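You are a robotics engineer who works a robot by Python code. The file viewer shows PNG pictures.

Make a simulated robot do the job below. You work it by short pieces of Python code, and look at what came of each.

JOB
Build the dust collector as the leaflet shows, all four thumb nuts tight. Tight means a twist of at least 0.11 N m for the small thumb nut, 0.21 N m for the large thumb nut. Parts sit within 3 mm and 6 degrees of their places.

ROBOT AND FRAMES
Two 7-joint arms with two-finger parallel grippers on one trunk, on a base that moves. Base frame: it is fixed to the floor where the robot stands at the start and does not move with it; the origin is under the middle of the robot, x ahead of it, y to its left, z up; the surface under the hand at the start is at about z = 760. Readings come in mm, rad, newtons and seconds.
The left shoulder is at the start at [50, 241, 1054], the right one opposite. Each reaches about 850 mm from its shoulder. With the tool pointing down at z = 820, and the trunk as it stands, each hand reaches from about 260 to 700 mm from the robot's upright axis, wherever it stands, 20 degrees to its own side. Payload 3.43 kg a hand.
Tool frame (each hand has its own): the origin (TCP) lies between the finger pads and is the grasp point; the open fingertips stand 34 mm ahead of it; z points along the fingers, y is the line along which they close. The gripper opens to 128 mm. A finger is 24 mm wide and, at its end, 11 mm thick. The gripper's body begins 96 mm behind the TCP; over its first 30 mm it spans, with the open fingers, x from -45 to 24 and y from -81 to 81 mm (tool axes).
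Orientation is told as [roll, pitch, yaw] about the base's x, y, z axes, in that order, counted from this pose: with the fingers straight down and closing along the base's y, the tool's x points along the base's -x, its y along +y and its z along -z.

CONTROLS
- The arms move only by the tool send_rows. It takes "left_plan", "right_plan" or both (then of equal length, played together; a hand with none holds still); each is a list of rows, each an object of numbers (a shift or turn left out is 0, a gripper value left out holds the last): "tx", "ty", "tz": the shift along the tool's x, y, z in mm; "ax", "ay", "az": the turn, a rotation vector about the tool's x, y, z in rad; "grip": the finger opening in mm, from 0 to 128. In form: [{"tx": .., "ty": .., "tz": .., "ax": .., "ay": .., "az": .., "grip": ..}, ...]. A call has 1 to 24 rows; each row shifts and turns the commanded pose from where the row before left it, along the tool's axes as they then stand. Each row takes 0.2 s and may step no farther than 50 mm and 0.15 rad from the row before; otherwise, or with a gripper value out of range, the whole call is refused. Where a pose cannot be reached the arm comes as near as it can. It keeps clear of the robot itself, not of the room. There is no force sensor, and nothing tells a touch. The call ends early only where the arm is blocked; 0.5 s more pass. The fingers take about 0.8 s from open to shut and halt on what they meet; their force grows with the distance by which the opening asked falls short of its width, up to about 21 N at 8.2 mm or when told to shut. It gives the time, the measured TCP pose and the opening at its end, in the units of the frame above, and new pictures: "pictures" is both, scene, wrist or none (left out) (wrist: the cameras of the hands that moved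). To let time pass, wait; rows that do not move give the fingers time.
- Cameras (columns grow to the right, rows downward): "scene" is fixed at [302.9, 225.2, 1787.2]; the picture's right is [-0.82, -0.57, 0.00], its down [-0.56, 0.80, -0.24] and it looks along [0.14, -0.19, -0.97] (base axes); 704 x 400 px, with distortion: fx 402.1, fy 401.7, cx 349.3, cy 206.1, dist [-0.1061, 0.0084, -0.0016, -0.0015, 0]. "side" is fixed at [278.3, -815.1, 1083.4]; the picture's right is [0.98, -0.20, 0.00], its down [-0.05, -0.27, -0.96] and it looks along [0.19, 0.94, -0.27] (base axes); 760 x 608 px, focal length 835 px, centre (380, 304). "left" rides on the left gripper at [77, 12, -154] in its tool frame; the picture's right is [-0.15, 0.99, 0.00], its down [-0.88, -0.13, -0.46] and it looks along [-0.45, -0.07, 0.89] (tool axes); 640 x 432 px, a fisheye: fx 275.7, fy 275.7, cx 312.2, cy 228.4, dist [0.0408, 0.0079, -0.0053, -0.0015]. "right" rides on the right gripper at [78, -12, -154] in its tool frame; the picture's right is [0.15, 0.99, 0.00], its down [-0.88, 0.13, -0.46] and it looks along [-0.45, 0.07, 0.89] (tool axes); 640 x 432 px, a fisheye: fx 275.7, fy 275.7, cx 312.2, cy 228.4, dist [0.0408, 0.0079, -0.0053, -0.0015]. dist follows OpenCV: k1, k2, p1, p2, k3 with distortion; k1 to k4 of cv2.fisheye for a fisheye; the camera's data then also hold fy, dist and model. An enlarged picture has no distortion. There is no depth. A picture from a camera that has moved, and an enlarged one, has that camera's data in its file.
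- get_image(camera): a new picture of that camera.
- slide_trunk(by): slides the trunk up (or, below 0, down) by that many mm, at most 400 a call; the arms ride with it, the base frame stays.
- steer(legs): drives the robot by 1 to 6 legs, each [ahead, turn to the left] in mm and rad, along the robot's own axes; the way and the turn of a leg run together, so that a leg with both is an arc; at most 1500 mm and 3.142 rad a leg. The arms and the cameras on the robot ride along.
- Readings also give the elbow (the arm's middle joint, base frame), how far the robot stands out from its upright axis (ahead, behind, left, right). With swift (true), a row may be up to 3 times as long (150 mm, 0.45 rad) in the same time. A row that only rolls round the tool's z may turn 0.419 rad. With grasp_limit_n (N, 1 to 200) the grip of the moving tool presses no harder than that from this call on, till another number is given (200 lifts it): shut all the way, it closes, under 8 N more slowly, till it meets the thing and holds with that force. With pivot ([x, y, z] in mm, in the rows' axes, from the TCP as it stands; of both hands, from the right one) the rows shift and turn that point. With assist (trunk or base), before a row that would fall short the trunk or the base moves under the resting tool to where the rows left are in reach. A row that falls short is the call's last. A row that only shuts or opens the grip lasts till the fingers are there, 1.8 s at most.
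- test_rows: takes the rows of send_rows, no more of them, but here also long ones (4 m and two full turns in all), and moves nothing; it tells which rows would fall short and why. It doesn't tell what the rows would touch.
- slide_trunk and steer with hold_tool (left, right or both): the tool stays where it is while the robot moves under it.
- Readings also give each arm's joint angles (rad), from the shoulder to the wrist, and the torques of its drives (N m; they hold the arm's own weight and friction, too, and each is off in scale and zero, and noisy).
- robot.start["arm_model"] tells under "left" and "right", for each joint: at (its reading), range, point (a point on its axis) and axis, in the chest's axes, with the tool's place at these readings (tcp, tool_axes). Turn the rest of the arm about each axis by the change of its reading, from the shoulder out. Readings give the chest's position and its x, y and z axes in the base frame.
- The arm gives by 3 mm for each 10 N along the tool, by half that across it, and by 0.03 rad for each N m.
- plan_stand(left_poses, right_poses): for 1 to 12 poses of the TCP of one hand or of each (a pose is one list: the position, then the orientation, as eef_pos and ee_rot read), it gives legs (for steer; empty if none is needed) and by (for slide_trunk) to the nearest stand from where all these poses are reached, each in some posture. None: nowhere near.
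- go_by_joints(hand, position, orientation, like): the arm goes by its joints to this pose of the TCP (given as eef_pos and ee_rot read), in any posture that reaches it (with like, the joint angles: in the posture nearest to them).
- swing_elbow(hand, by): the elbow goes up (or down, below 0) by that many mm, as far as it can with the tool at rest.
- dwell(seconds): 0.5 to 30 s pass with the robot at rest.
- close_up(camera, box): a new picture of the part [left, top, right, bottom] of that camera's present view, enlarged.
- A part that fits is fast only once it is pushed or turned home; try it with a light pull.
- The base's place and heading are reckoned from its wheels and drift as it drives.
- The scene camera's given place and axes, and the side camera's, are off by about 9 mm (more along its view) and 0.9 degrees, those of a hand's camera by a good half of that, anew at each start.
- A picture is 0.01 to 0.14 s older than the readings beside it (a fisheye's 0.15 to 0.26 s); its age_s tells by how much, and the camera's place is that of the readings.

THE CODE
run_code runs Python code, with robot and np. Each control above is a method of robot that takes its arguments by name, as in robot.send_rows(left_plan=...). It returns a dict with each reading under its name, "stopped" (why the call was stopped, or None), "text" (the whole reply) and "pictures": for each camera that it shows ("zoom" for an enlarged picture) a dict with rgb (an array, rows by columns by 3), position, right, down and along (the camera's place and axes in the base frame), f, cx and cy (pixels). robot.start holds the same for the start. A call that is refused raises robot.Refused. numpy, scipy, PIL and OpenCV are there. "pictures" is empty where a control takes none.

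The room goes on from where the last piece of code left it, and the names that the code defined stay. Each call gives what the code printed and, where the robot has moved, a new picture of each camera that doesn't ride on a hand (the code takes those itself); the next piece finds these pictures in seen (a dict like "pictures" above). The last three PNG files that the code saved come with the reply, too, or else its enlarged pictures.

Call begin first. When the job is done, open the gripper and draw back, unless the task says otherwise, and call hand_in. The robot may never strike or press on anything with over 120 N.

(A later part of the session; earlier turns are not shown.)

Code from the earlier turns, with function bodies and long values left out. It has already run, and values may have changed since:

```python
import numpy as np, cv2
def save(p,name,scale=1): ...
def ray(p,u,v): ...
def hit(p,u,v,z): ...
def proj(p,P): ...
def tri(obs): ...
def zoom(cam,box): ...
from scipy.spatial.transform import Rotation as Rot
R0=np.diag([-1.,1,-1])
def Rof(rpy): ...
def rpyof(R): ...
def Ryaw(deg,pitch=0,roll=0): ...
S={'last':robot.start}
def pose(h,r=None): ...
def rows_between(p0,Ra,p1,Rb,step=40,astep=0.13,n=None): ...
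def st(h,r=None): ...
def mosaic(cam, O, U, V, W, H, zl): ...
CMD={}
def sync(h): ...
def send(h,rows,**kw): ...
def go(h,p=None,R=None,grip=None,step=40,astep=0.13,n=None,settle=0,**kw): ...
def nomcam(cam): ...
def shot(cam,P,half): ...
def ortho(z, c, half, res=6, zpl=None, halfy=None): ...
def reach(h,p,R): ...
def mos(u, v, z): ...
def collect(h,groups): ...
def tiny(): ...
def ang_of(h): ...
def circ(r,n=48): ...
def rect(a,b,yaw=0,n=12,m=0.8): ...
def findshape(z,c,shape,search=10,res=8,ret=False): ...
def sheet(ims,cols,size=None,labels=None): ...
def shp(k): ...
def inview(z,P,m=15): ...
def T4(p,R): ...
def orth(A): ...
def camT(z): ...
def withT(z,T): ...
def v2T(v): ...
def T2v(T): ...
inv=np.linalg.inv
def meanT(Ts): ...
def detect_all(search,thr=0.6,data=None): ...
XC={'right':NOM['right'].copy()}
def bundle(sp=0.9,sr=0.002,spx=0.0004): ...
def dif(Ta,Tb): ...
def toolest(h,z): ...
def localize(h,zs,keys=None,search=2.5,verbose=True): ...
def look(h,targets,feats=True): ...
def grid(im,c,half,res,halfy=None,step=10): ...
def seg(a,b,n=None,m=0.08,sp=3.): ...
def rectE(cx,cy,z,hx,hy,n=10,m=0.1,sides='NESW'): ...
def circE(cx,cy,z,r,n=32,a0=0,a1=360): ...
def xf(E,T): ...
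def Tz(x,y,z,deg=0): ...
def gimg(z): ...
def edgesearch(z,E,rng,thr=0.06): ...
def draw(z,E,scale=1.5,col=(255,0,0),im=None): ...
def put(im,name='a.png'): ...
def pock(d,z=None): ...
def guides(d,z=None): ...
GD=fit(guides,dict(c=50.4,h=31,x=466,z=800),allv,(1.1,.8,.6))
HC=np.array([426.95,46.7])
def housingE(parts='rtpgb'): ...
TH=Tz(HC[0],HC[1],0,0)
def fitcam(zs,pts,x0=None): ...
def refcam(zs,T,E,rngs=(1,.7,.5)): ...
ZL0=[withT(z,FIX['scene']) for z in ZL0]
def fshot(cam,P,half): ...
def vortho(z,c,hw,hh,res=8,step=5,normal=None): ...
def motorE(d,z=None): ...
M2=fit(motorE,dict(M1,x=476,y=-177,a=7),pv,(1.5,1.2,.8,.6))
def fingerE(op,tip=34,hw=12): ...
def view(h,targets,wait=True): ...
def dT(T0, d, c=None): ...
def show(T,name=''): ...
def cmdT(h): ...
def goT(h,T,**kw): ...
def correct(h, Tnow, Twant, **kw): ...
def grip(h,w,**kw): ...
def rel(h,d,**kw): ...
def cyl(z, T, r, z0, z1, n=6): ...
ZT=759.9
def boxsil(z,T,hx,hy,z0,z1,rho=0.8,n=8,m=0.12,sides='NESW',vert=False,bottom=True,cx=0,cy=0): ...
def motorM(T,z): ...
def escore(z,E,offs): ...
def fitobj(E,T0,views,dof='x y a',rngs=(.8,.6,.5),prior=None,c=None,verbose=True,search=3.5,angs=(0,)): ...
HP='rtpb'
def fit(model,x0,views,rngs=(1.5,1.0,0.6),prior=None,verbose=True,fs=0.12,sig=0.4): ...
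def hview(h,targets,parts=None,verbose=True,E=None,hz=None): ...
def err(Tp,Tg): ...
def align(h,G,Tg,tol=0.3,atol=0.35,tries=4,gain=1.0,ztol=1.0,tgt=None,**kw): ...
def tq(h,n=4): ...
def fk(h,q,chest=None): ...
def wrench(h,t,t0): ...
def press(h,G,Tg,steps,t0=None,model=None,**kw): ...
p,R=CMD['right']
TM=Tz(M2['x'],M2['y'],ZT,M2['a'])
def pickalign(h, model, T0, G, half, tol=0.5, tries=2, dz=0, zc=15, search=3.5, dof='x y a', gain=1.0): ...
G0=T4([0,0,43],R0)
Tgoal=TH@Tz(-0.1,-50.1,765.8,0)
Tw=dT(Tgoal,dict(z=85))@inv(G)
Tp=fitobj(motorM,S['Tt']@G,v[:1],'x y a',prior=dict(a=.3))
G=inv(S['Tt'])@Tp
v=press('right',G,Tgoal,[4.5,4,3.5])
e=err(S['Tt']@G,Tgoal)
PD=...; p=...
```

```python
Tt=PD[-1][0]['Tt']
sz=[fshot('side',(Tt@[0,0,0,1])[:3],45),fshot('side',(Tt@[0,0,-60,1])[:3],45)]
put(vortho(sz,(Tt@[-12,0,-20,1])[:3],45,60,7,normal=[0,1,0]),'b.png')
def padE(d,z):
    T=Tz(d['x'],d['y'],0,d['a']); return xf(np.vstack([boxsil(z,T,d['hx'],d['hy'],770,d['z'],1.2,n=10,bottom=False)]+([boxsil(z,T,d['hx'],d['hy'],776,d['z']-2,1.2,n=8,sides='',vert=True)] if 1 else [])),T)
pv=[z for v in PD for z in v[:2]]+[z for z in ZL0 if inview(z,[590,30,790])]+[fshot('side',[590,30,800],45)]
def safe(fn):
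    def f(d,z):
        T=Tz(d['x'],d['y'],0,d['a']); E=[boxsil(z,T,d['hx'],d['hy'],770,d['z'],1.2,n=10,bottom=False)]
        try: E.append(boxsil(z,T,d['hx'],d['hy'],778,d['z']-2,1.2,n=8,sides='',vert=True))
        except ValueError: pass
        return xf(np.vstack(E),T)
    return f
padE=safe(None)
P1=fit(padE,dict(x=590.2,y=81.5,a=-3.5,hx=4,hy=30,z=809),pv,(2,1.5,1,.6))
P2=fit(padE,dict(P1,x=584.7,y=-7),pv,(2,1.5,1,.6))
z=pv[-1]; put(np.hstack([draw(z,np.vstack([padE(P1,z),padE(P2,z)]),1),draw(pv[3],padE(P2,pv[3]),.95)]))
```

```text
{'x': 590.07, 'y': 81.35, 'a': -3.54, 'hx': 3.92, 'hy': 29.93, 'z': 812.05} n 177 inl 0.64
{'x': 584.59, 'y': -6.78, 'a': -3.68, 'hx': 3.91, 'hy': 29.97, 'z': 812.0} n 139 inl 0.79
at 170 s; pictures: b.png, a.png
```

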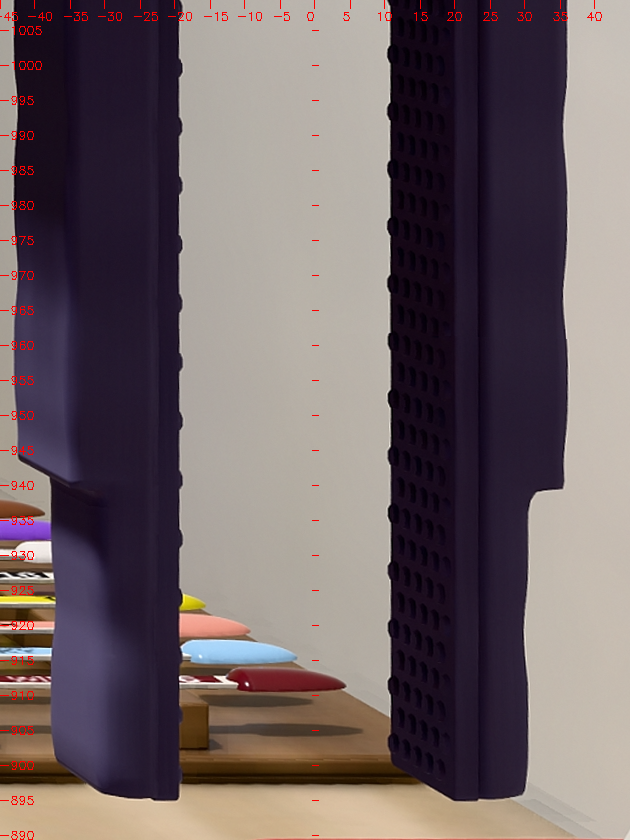

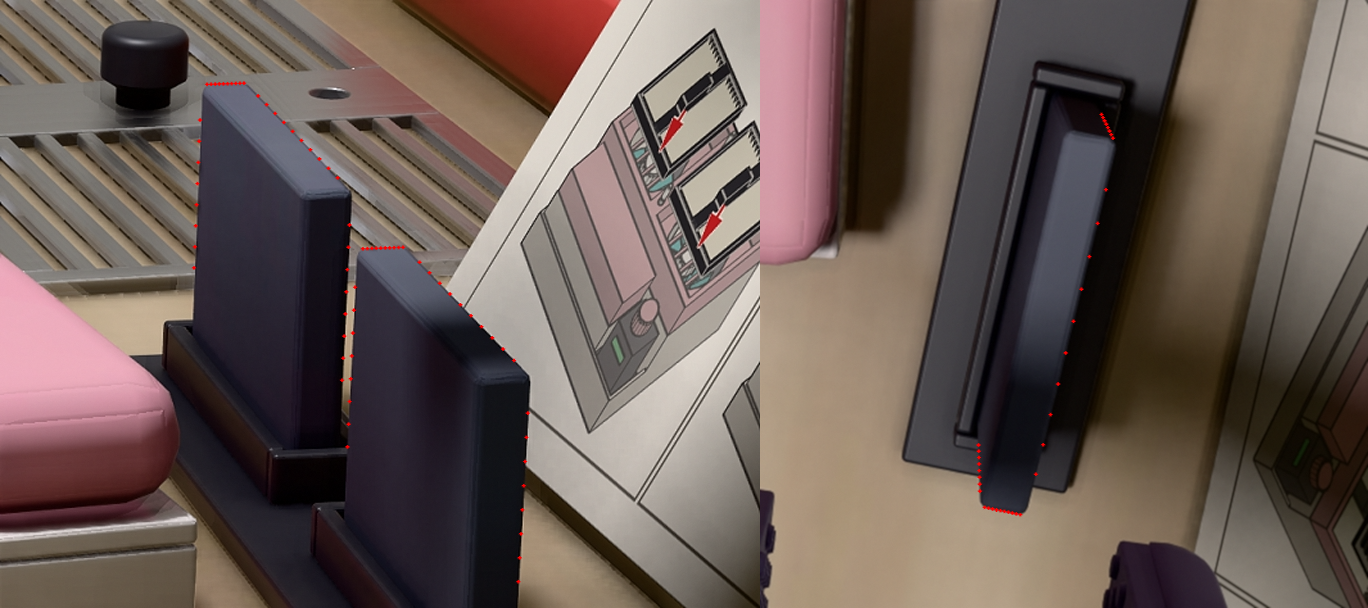

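```python
def padM(T,z,H=48,low=-34):  # origin at top centre
    E=[boxsil(z,T,3.95,29.95,-H,0,1.2,n=14,bottom=False)]
    try: E.append(boxsil(z,T,3.95,29.95,low,-12,1.2,n=8,sides='',vert=True))
    except ValueError: pass
    return np.vstack(E)
Rt=Ryaw(0,-26); Gp=inv(T4(np.array([4.2,0,-5.5])-Rt@[-12,0,34],Rt))   # pad in tool
TP=Tz(P1['x'],P1['y'],812.05,P1['a']); Tw=TP@inv(Gp); show(Tw)
go('right',[500,30,930],Ryaw(-45))
print(reach('right',Tw[:3,3]+[0,0,60],Tw[:3,:3]))
goT('right',dT(Tw,dict(z=60)),grip=72)
goT('right',dT(Tw,dict(z=18)),step=20)
v=hview('right',[(TP[:3,3]+[0,0,-10],45)]); 
Tp=fitobj(padM,TP,v[:1],'x y'); show(Tp); print(np.round(err(S['Tt'],Tw),2)); st('right')
sz=fshot('side',TP[:3,3],45)
put(np.hstack([draw(v[0],xf(padM(Tp,v[0]),Tp),.95),draw(sz,xf(fingerE(72),S['Tt']),1)]))
```

```text
[568.62  82.68 831.85] [  0.   -26.    -3.54]
every row is in reach
{'x': 0.13, 'y': 0.15, 'z': 0.26, 'rx': 0.0, 'ry': 0.01, 'a': 0.01} n 191 inl 0.78
tool [568.67  82.64 848.85] [ -0.04 -25.95  -3.82]
  reading err [-0.47  0.15  0.26] cmd err [-0.05  0.04  1.  ]
{'x': -0.09, 'y': -0.06} n 57 inl 1.0
 [590.08  81.39 812.05] [ 0.    0.   -3.54]
[ 0.05 -0.04 17.   -0.03  0.05 -0.3 ]
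right t 175.1 pos [567.9  82.8 849.7] rpy [ -0.1 -26.   -3.8] open 71.6 q [ 1.78 -0.13 -1.85  1.17 -1.71  1.28 -1.73] chest z 1054.6
at 175 s; pictures: scene, side, a.png
```

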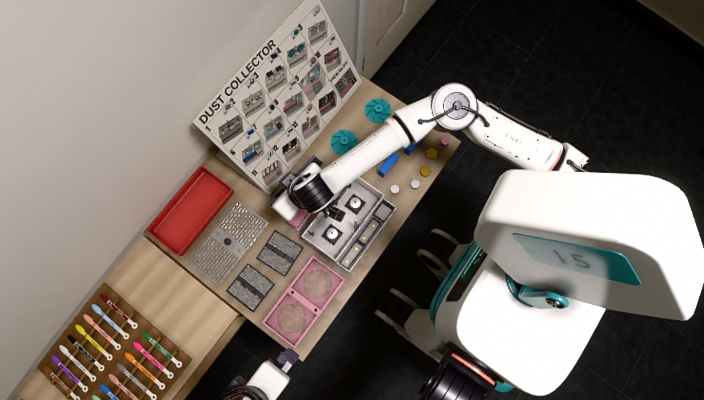

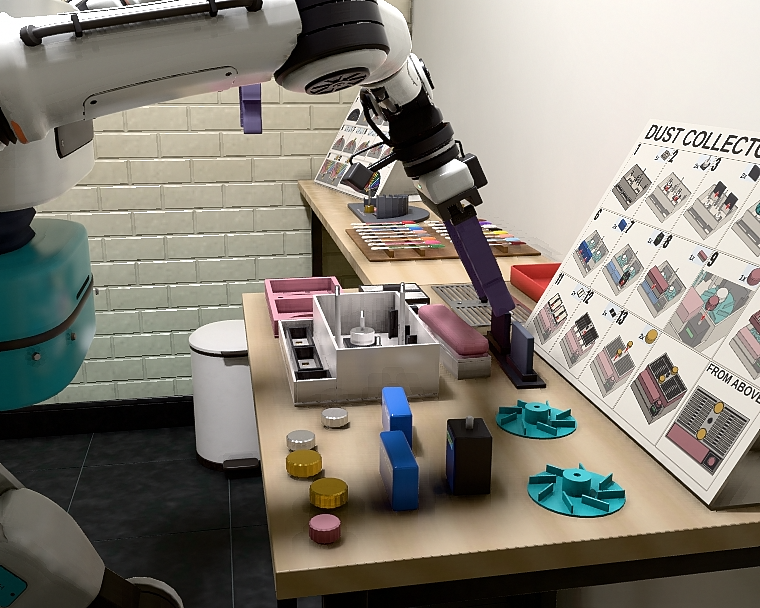

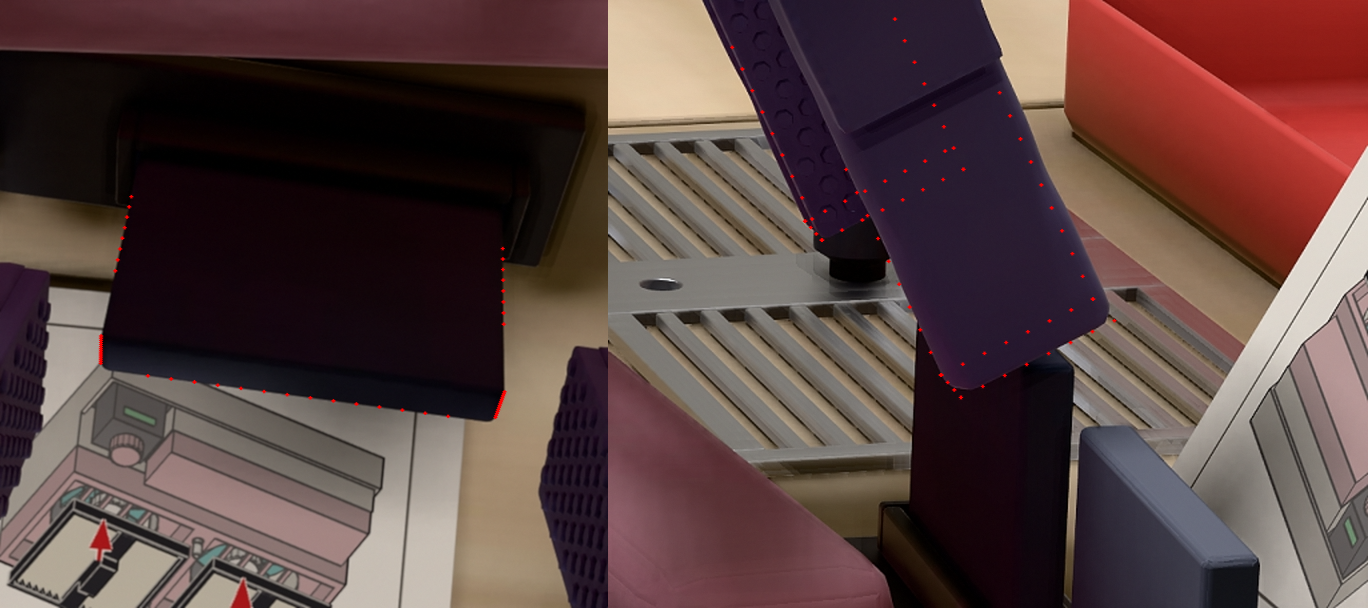

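```python
rel('right',[0,0,-17],step=6)
v=hview('right',[(TP[:3,3]+[0,0,-10],45)],verbose=False); print(np.round(err(S['Tt'],Tw),2))
print(grip('right',0))
v=hview('right',[(TP[:3,3]+[0,0,-10],45)],verbose=False); print(np.round(err(S['Tt'],Tw),2))
sz=fshot('side',TP[:3,3]+[0,0,-15],40)
Tp=fitobj(padM,TP,[v[0],sz],'x y a ry',prior=dict(a=1,ry=1),search=1.5); show(Tp); G=inv(S['Tt'])@Tp; print('vs plan',np.round(err(S['Tt']@G,S['Tt']@Gp),2))
rel('right',[0,0,20],step=5); rel('right',[0,0,50],step=20)
Tq=cmdT('right')@G
v=hview('right',[(Tq[:3,3]+[0,0,-20],48)],verbose=False)
sz=fshot('side',Tq[:3,3]+[0,0,-20],40)
def padM2(T,z,H=48):
    E=[boxsil(z,T,3.95,29.95,-H,0,1.2,n=12)]
    try: E.append(boxsil(z,T,3.95,29.95,-H+2,-14,1.2,n=10,sides='',vert=True))
    except ValueError: pass
    return np.vstack(E)
Tp=S['Tt']@G
put(np.hstack([draw(v[0],xf(padM2(Tp,v[0]),Tp),.95),draw(sz,xf(padM2(Tp,sz),Tp),1)]))
```

```text
[ 0.25 -0.24  0.37 -0.01  0.07 -0.3 ]
59.0
[ 0.29 -0.24  0.39 -0.01  0.06 -0.31]
{'x': -0.05, 'y': -0.11, 'a': -0.19, 'ry': 0.2} n 64 inl 0.86
 [590.31  81.14 812.05] [-0.01  0.2  -3.73]
vs plan [-0.02  0.15 -0.37  0.01  0.14  0.12]
at 181 s; pictures: scene, side, a.png
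```

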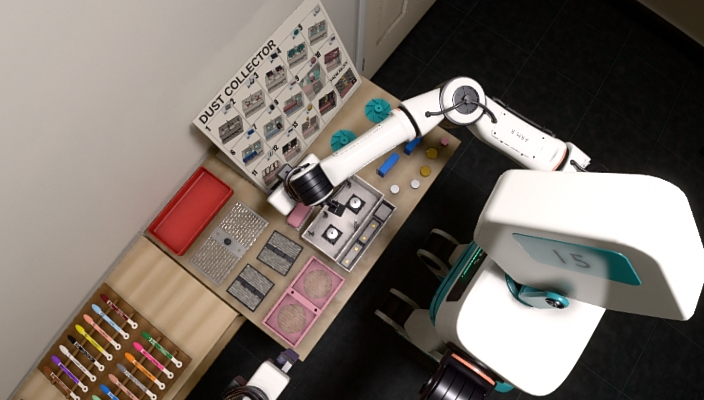

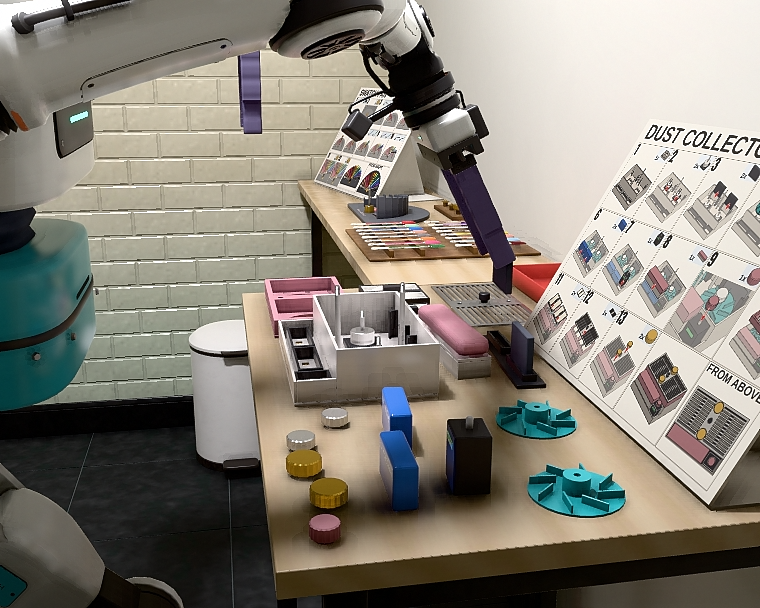

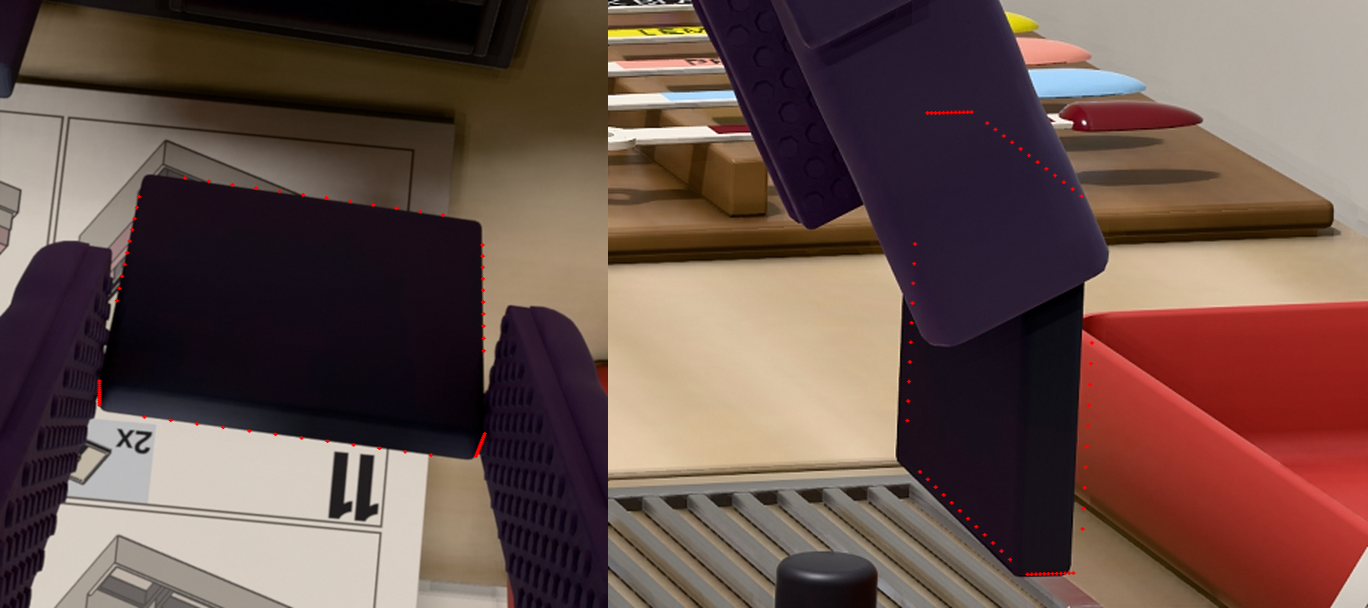

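```python
Tgoal=TH@Tz(44.2,50.0,813.8,0)
rel('right',[0,0,35])
goT('right',dT(Tgoal,dict(z=103))@inv(G))
goT('right',dT(Tgoal,dict(z=60))@inv(G),step=20)
def inhand(h,G,model,half,zc,dof='x y z a ry',side=True,prior=None,search=2.5,pic=True,**kw):
    Tq=cmdT(h)@G; c=Tq[:3,3]+[0,0,zc]
    v=hview(h,[(c,half)],verbose=False,**kw); vs=[v[0]]+([fshot('side',c,half*.9)] if side else [])
    Tp=fitobj(model,S['Tt']@G,vs,dof,prior=prior or dict(a=1,ry=2,rx=1,z=1),search=search,rngs=(1.2,.8,.6,.5))
    print('in hand change',np.round(err(Tp,S['Tt']@G),2)); show(Tp,'part')
    if pic: put(np.hstack([draw(z,xf(model(Tp,z),Tp),.95 if k==0 else 1) for k,z in enumerate(vs)]))
    return inv(S['Tt'])@Tp
G=inhand('right',G,padM2,48,-20)
```

```text
{'x': 0.05, 'y': 0.06, 'z': 0.28, 'a': -0.07, 'ry': 0.29} n 94 inl 0.87
in hand change [ 0.35 -0.04  0.28  0.    0.29 -0.07]
part [471.04  96.55 873.84] [-0.26  0.42 -0.42]
at 184 s; pictures: scene, side, a.png
```

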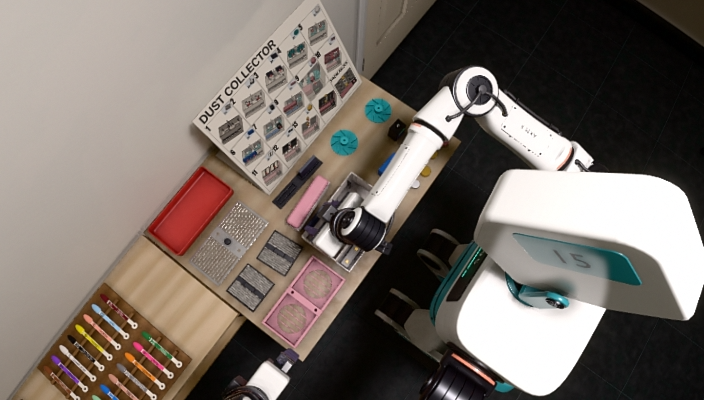

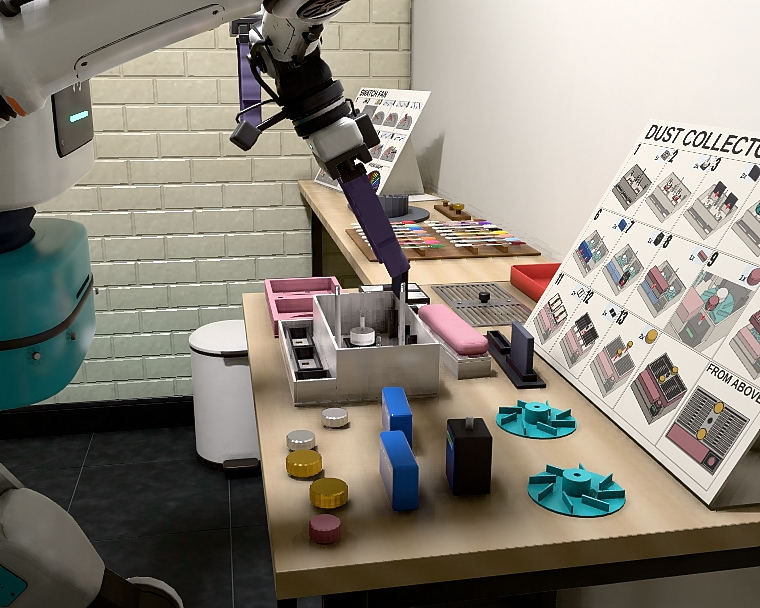

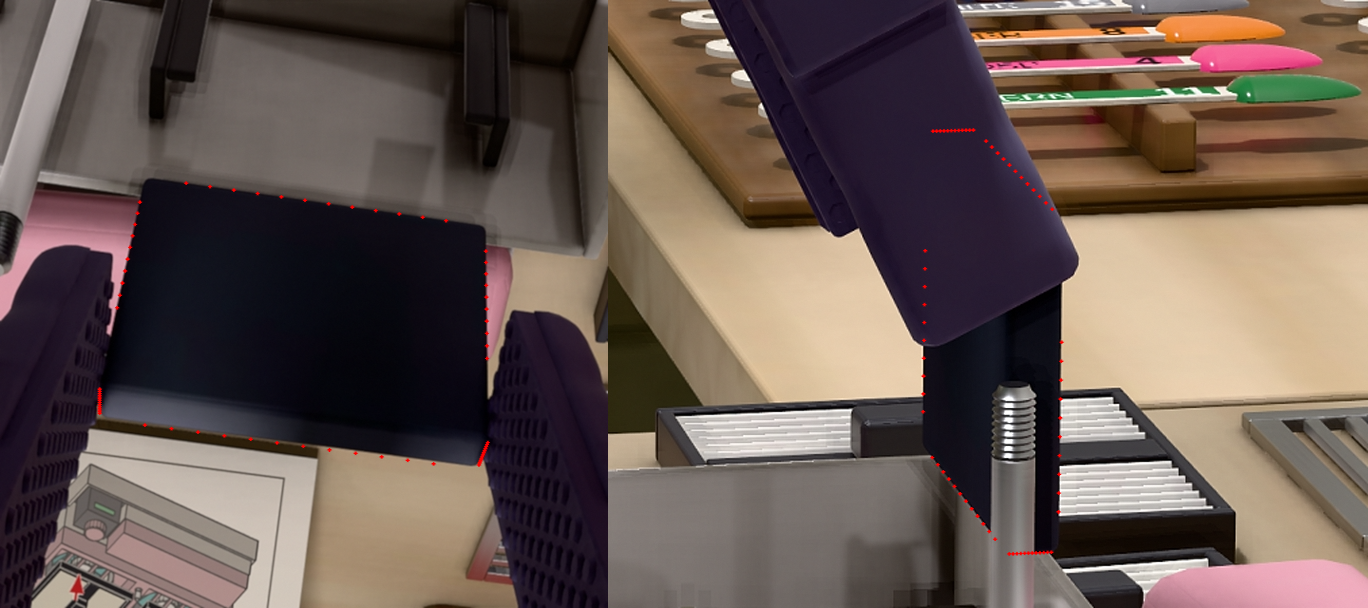

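```python
tiny()
Gb=G@Tz(0,0,-48); Tgb=Tgoal@Tz(0,0,-48)
correct('right',S['Tt'],dT(Tgb,dict(z=50,x=-1))@inv(Gb),step=5)
v,e=align('right',Gb,dT(Tgb,dict(z=38,x=-0.1)),tol=.35,gain=.85)
v=press('right',Gb,Tgb,[6,10])
```

```text
err [-0.58  0.48 11.51  0.07  0.05  0.05] 428 0.68
 err [-0.08  0.04  1.87  0.05  0.04  0.03] 431 0.69
 err [-0.65  0.41  0.9   0.03  0.06  0.13] 410 0.56
 err [-0.59  0.42  0.95  0.03  0.06  0.13] 413 0.54
 err [ 0.51 -0.84 -0.63  0.05  0.06  0.05] 429 0.68
err [ 0.67 -0.99 34.57 -0.2  -0.24  0.02] lag [-0.14  0.03  2.82] F [-1.  -0.1  5.1] open 59.0
err [ 2.02  1.6  30.09  0.01 -1.08  0.22] lag [0.22 2.29 8.01] F [-1.2  1.3 15.5] open 59.5
at 196 s; pictures: scene, side, t.png
```

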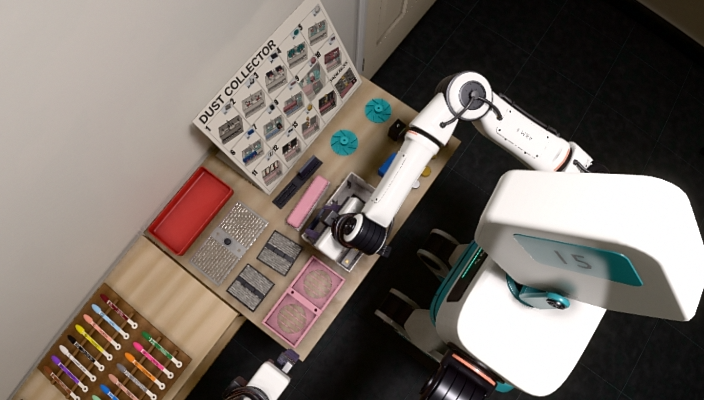

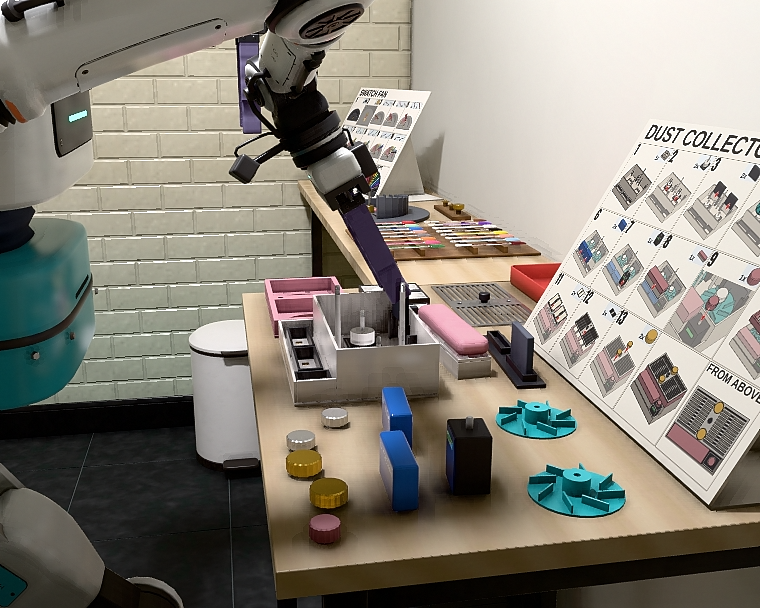

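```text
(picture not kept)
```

```python
rel('right',[0,0,16],step=4)
def hview(h,targets,parts=None,verbose=True,E=None,hz=None):
    hz=hz if hz is not None else [((TH@[-20,s*55,800,1])[:3],75) for s in(-1,1)]
    v=view(h,targets+hz); Tt=v[0]['Tt']; E=housingE(parts or HP) if E is None else E; best=None
    for dz in (0,-.9,.9):
        Tf=fitobj(E,dT(TH,dict(z=dz)),v,'x y z rx ry a',prior=dict(x=1,y=1,z=1,rx=.05,ry=.05,a=.07),c=Tt[:3,3],verbose=False,search=2.,rngs=(.9,.7,.5,.5))
        sc=S['fit'][0]*S['fit'][1]
        if best is None or sc>best[0]+2: best=(sc,Tf,S['fit'])
    Tf=best[1]; S['fit']=best[2]
    T=TH@inv(Tf)@Tt; S['Tt']=T
    if verbose: show(T,'tool'); print('  reading err',np.round(Tt[:3,3]-T[:3,3],2),'cmd err',np.round(CMD[h][0]-T[:3,3],2),S['fit'])
    return [dict(withT(z,T@XC[h]),Tt=T) for z in v]
v=hview('right',[((cmdT('right')@G)[:3,3]+[0,0,-30],48)])
Tp=S['Tt']@G; sz=fshot('side',Tp[:3,3]+[0,0,-25],40)
Eg=xf(guides(GD),inv(Tz(*HC,0)))
put(np.hstack([draw(z,np.vstack([xf(padM2(Tp,z),Tp),xf(Eg,TH)]),s) for z,s in ((v[0],.95),(sz,1))]))
```

```text
tool [449.44  95.73 871.16] [  0.22 -26.59  -0.13]
  reading err [ 0.07 -0.58  0.78] cmd err [0.27 0.09 0.02] (437, 0.6887871853546911)
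at 198 s; pictures: scene, side, a.png
```

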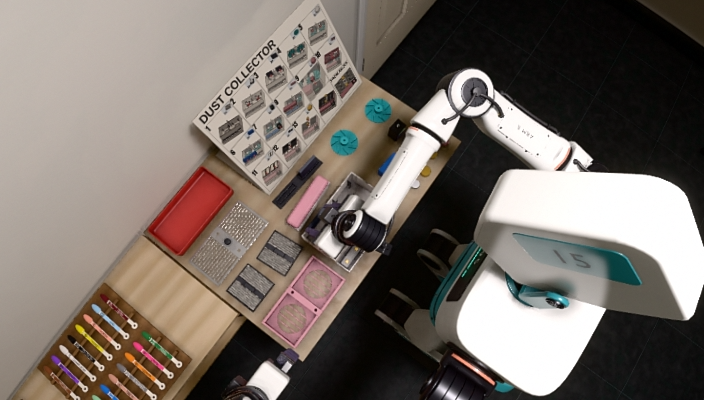

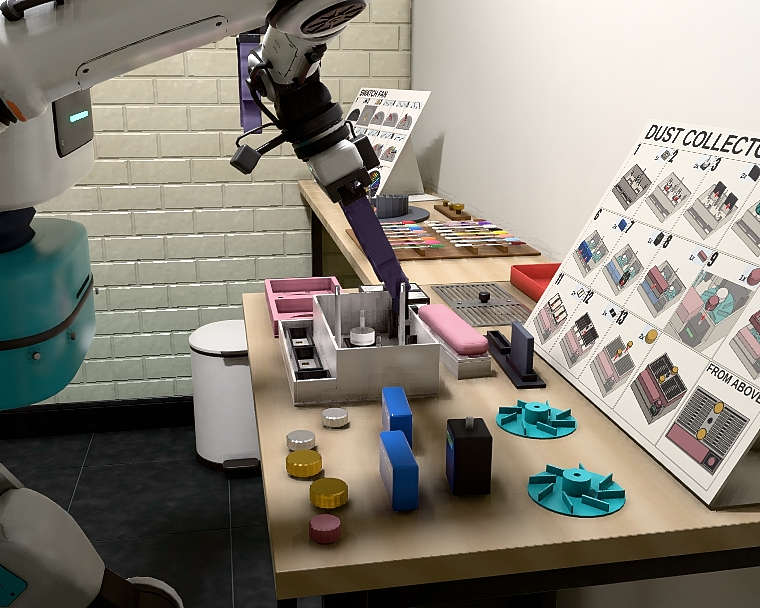

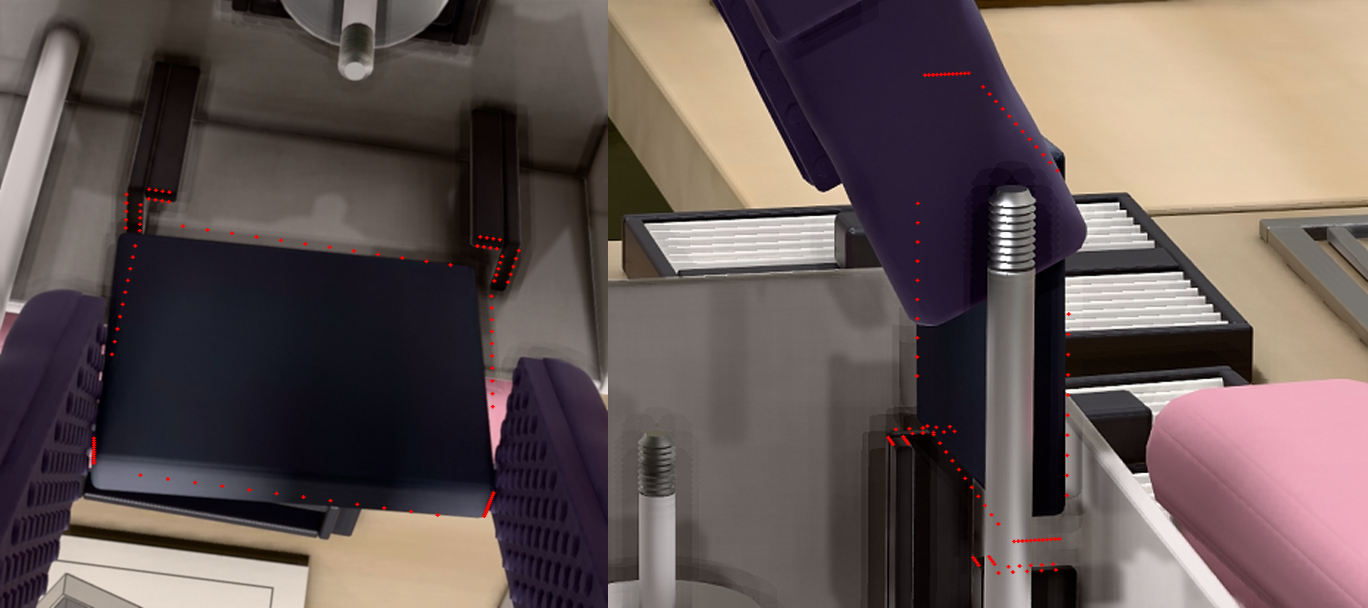

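```python
best=None
for rx,dz in [(-3,1.5),(-4,2),(-5,2.5),(-6,3)]:
    Ti=dT(Tp,dict(rx=rx,z=dz))
    Tf=fitobj(padM2,Ti,[v[0],sz],'x y z a rx ry',prior=dict(a=2,ry=2,rx=2,z=2),search=2,rngs=(1.5,1,.7,.5),verbose=False); sc=S['fit'][0]*S['fit'][1]; print(np.round(err(Tf,Tp),2),S['fit'])
    if best is None or sc>best[0]: best=(sc,Tf)
Tp2=best[1]; show(Tp2)
put(np.hstack([draw(z,xf(padM2(Tp2,z),Tp2),s) for z,s in ((v[0],.95),(sz,1))]))
```

```text
[-0.71  0.32  2.03 -4.06 -0.04 -0.13] (97, 0.9278350515463918)
[-0.7   0.33  2.03 -4.08 -0.03 -0.14] (97, 0.9278350515463918)
[-0.71  0.34  2.03 -4.1  -0.03 -0.13] (97, 0.9278350515463918)
[-0.71  0.34  2.03 -4.11 -0.02 -0.13] (96, 0.9270833333333334)
 [470.75  96.22 853.53] [-3.86 -0.21 -0.09]
at 198 s; pictures: a.png
```

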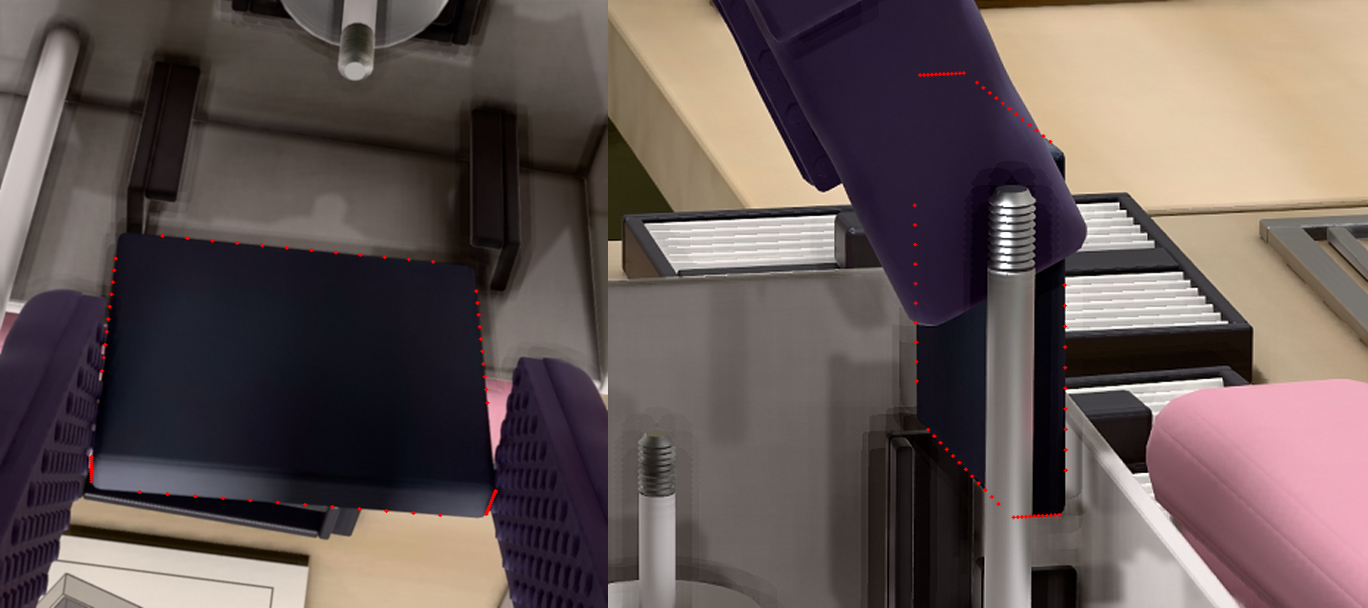

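```python
tiny()
G=inv(S['Tt'])@Tp2; Gb=G@Tz(0,0,-48)
def align(h,G,Tg,tol=0.3,atol=0.35,tries=4,gain=0.9,ztol=1.0,tgt=None,lift=2.5,**kw):
    for i in range(tries+1):
        v=hview(h,tgt or [],verbose=False,**kw); Tp=S['Tt']@G; e=err(Tp,Tg); print(' err',np.round(e,2),S['fit'][0],round(S['fit'][1],2))
        if (np.abs(e[:2]).max()<tol and abs(e[2])<ztol and np.abs(e[3:]).max()<atol) or i==tries: S['lag0']=S['Tt'][2,3]-CMD[h][0][2]; return v,e
        g=gain if i>0 else 1.0
        ea=e[3:]*(np.abs(e[3:])>atol*.6)
        Tn=T4(Tp[:3,3]-g*e[:3]+[0,0,lift],Rot.from_rotvec(-g*np.radians(ea)).as_matrix()@Tp[:3,:3])
        correct(h,S['Tt'],Tn@inv(G),step=8,astep=.04); rel(h,[0,0,-lift],n=2)
def insert(h,G,Tg,steps,maxlag=1.3,fix=0.0,**kw):
    # go down stepwise; stop at the first sign of contact
    t0=tq(h,2); lag0=S.get('lag0',0)
    for dz in steps:
        rel(h,[0,0,-dz],n=max(2,int(abs(dz)/2))); t=tq(h,1); v=hview(h,[],verbose=False,**kw)
        e=err(S['Tt']@G,Tg); lag=S['Tt'][2,3]-CMD[h][0][2]-lag0
        print('err',np.round(e,2),'lag',round(lag,2),'F',np.round(wrench(h,t,t0)[:3],1),'open',S['last'][h+'_opening'],round(S['fit'][1],2))
        if lag>maxlag: print('contact'); return e,True
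        if fix and np.abs(e[:2]).max()>0.35: rel(h,[-fix*e[0],-fix*e[1],0],n=1)
    return e,False
v,e=align('right',Gb,dT(Tgb,dict(z=37.5,x=-0.1)),tol=.3)
e,c=insert('right',Gb,Tgb,[3,2.5,3])
```

```text
err [-0.16 -3.72  2.09 -3.86 -0.2  -0.1 ] 428 0.69
 err [ 0.13  0.09 -0.14  0.01 -0.3  -0.11] 430 0.69
err [ 0.2   0.07 34.97 -0.02 -0.3  -0.12] lag 0.61 F [-0.8  0.8  0.3] open 59.5 0.7
err [ 0.25  0.01 32.67  0.01 -0.3  -0.1 ] lag 0.81 F [-0.4 -0.4  0.2] open 59.5 0.64
err [-0.09  0.58 29.75  0.03 -0.3  -0.12] lag 0.89 F [-0.   2.4 -1.1] open 59.5 0.66
at 206 s; pictures: scene, side, t.png
```

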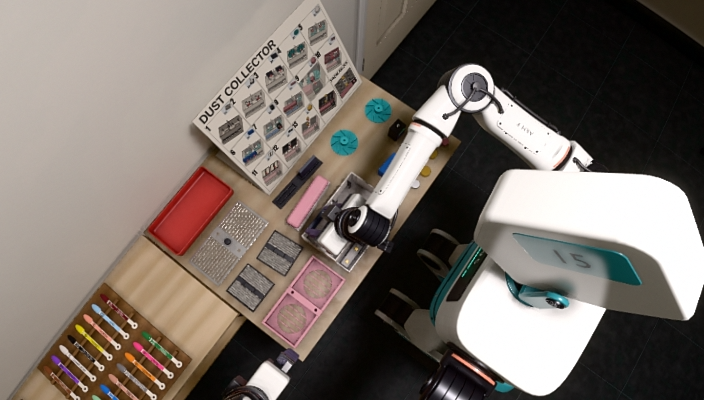

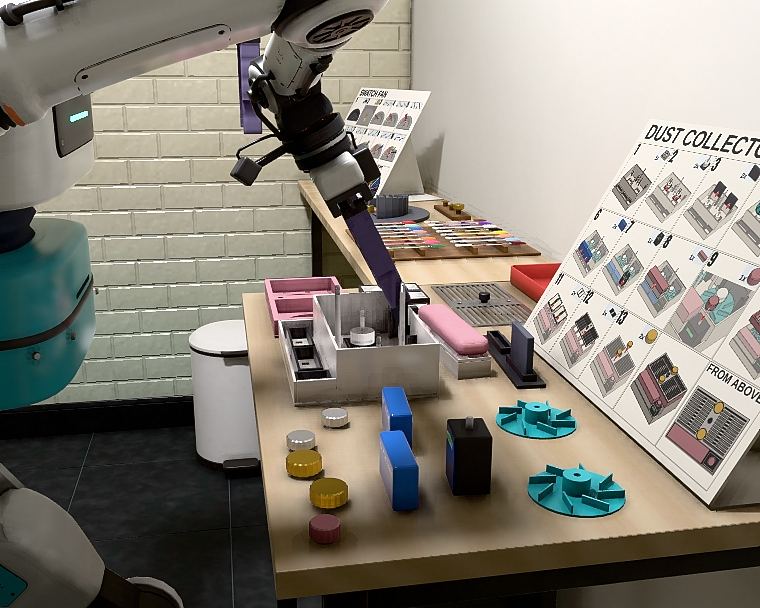

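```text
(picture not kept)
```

```python
tiny()
rel('right',[-0.5,-0.3,0],n=1)
e,c=insert('right',Gb,Tgb,[7,7,5,4,2.5],maxlag=2.0)
for s in(-1,1): print([np.round((S['Tt']@[x,s*31,34,1])[:3],1) for x in(-12,0)])
```

```text
err [-0.19  0.25 22.19 -0.   -0.35 -0.08] lag 0.31 F [-1.1  1.9 -0.6] open 59.5 0.65
err [-0.16 -0.16 15.23  0.03 -0.34 -0.09] lag 0.36 F [-1.1  1.2 -1.6] open 59.5 0.63
err [-0.13 -0.22 10.57  0.01 -0.29 -0.09] lag 0.71 F [-1.   1.  -1.4] open 59.5 0.65
err [-0.09 -0.29  6.67  0.02 -0.35 -0.11] lag 0.79 F [-1.3 -1.4 -0.7] open 59.5 0.65
err [-0.12 -0.18  3.58  0.01 -0.29 -0.11] lag 0.23 F [-0.4  0.4 -0.8] open 59.5 0.64
[array([475.4,  65.7, 807.8]), array([464.7,  66.1, 802.4])]
[array([475.5, 127.5, 812.2]), array([464.7, 127.9, 806.8])]
at 216 s; pictures: scene, side, t.png
```

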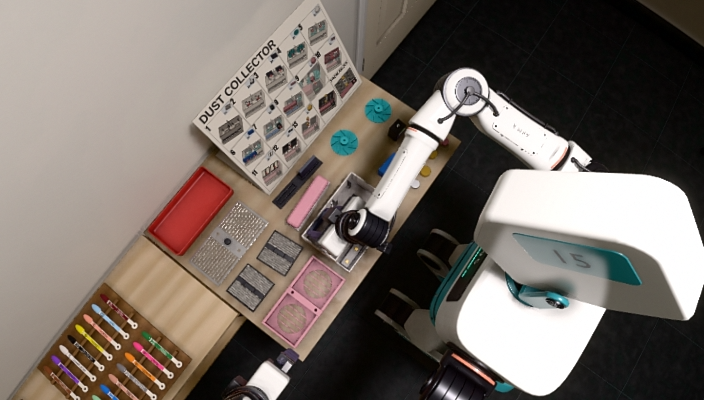

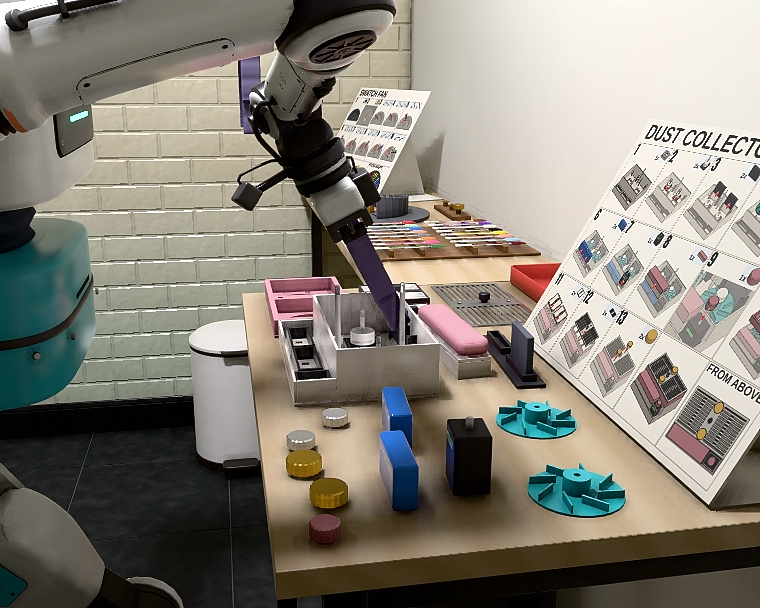

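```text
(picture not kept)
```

```python
rel('right',[0,0,-1.3],n=1); print(grip('right',63.5))
d=-CMD['right'][1][:,2]; rel('right',d*25,step=8); rel('right',d*10+[0,0,60],step=20)
v=hview('right',[(Tgoal[:3,3]+[0,0,-10],48)],verbose=False); sz=fshot('side',Tgoal[:3,3],40)
Tp=fitobj(padM,Tgoal,[v[0],sz],'x y z a ry rx',prior=dict(a=2,ry=2,rx=2,z=2),search=1.5); print(np.round(err(Tp,Tgoal),2))
put(np.hstack([draw(z,xf(padM(Tp,z),Tp),s) for z,s in ((v[0],.95),(sz,1))]))
```

```text
63.4
{'x': 0.16, 'y': 0.19, 'z': -0.26, 'a': -0.62, 'ry': -0.43, 'rx': -0.66} n 81 inl 0.96
[-0.34 -0.11 -0.26 -0.66 -0.43 -0.62]
at 221 s; pictures: scene, side, a.png
```

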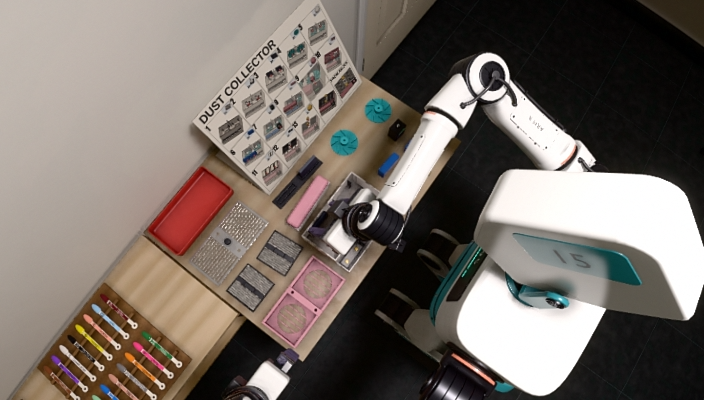

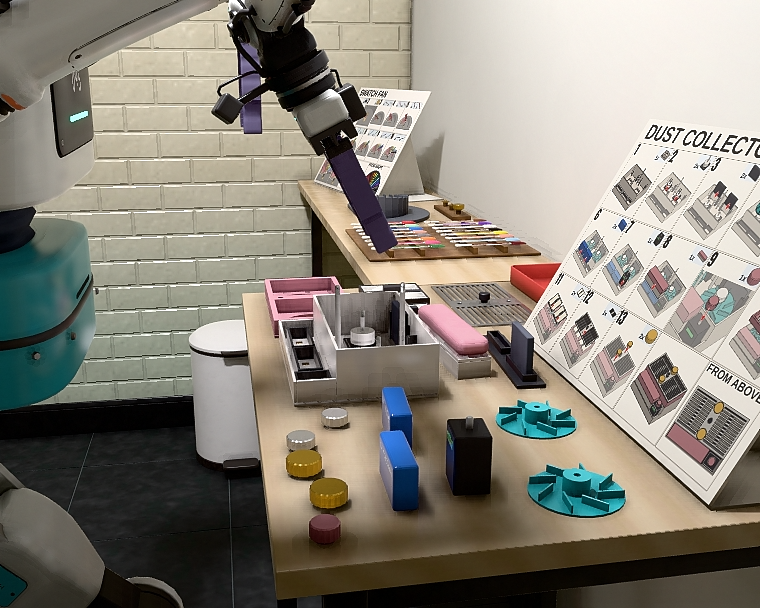

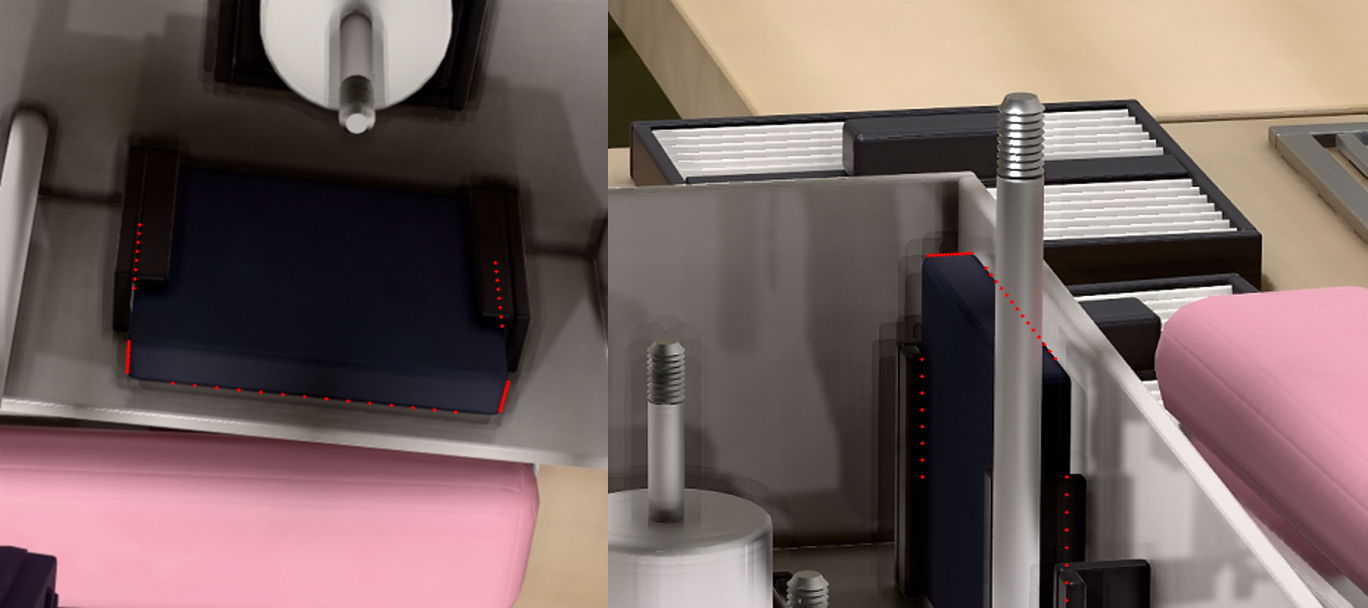

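```python
def checkH(parts='rt',update=False):
    global TH
    vs=[fshot('side',(TH@[-20,0,795,1])[:3],80),fshot('scene',(TH@[-20,50,800,1])[:3],90),fshot('scene',(TH@[-20,-50,800,1])[:3],90)]
    T=fitobj(housingE(parts),TH,vs,'x y a',verbose=False); print('housing moved',np.round(err(T,TH),2)[[0,1,5]],S['fit'])
    if update: TH=T
    return vs
checkH()
TP=Tz(P2['x'],P2['y'],812.05,P2['a'])
sz=fshot('side',TP[:3,3]+[0,0,-15],40); sc=fshot('scene',TP[:3,3],60)
TP=fitobj(padM,TP,[sz,sc],'x y a',prior=dict(a=.5)); show(TP)
Tw=TP@inv(Gp)
rel('right',[0,0,15]); goT('right',dT(Tw,dict(z=85)),grip=72)
goT('right',dT(Tw,dict(z=17)),step=20)
v=hview('right',[(TP[:3,3]+[0,0,-10],45)],verbose=False); Tp=fitobj(padM,TP,v[:1],'x y'); e=err(S['Tt'],Tp@inv(Gp)); print(np.round(e,2))
assert np.abs(e[:2]).max()<2.5
rel('right',-e[:3]+[-0.3,0,0],step=6)
print(grip('right',0))
v=hview('right',[(TP[:3,3]+[0,0,-10],45)],verbose=False); print(np.round(err(S['Tt'],Tw),2))
sz=fshot('side',TP[:3,3]+[0,0,-15],40)
Tp=fitobj(padM,TP,[v[0],sz],'x y a ry',prior=dict(a=1,ry=1),search=1.5); show(Tp); G=inv(S['Tt'])@Tp; print('vs plan',np.round(err(S['Tt']@G,S['Tt']@Gp),2))
rel('right',[0,0,20],step=5); rel('right',[0,0,85],step=25)
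Tgoal=TH@Tz(44.2,-50.0,813.8,0)
goT('right',dT(Tgoal,dict(z=103))@inv(G))
goT('right',dT(Tgoal,dict(z=60))@inv(G),step=20)
G=inhand('right',G,padM2,48,-20,dof='x y z a ry rx'); print('vs plan',np.round(err(S['Tt']@G,S['Tt']@Gp),2))
```

```text
housing moved [ 0.02 -0.27 -0.1 ] (398, 0.7160804020100503)
{'x': 0.0, 'y': -0.11, 'a': -0.07} n 78 inl 0.91
 [584.49  -6.79 812.05] [ 0.    0.   -3.75]
{'x': 0.04, 'y': 0.09} n 57 inl 1.0
[-0.45 -1.34 16.83 -0.07  0.05 -0.13]
59.1
[ 0.44  1.16 -0.67 -0.08  0.12 -0.11]
{'x': -0.06, 'y': -0.04, 'a': 0.1, 'ry': -0.16} n 68 inl 0.87
 [584.73  -5.53 812.05] [ 0.01 -0.16 -3.65]
vs plan [-0.16  0.18  0.72  0.08 -0.28  0.21]
{'x': -0.03, 'y': 0.09, 'z': 0.04, 'a': -0.01, 'ry': -0.21, 'rx': 0.0} n 111 inl 0.87
in hand change [-0.13 -0.01  0.04  0.   -0.21 -0.01]
part [470.58  -4.05 873.52] [-0.03 -0.18  0.1 ]
vs plan [-0.29  0.16  0.76  0.11 -0.48  0.2 ]
at 232 s; pictures: scene, side, a.png
```

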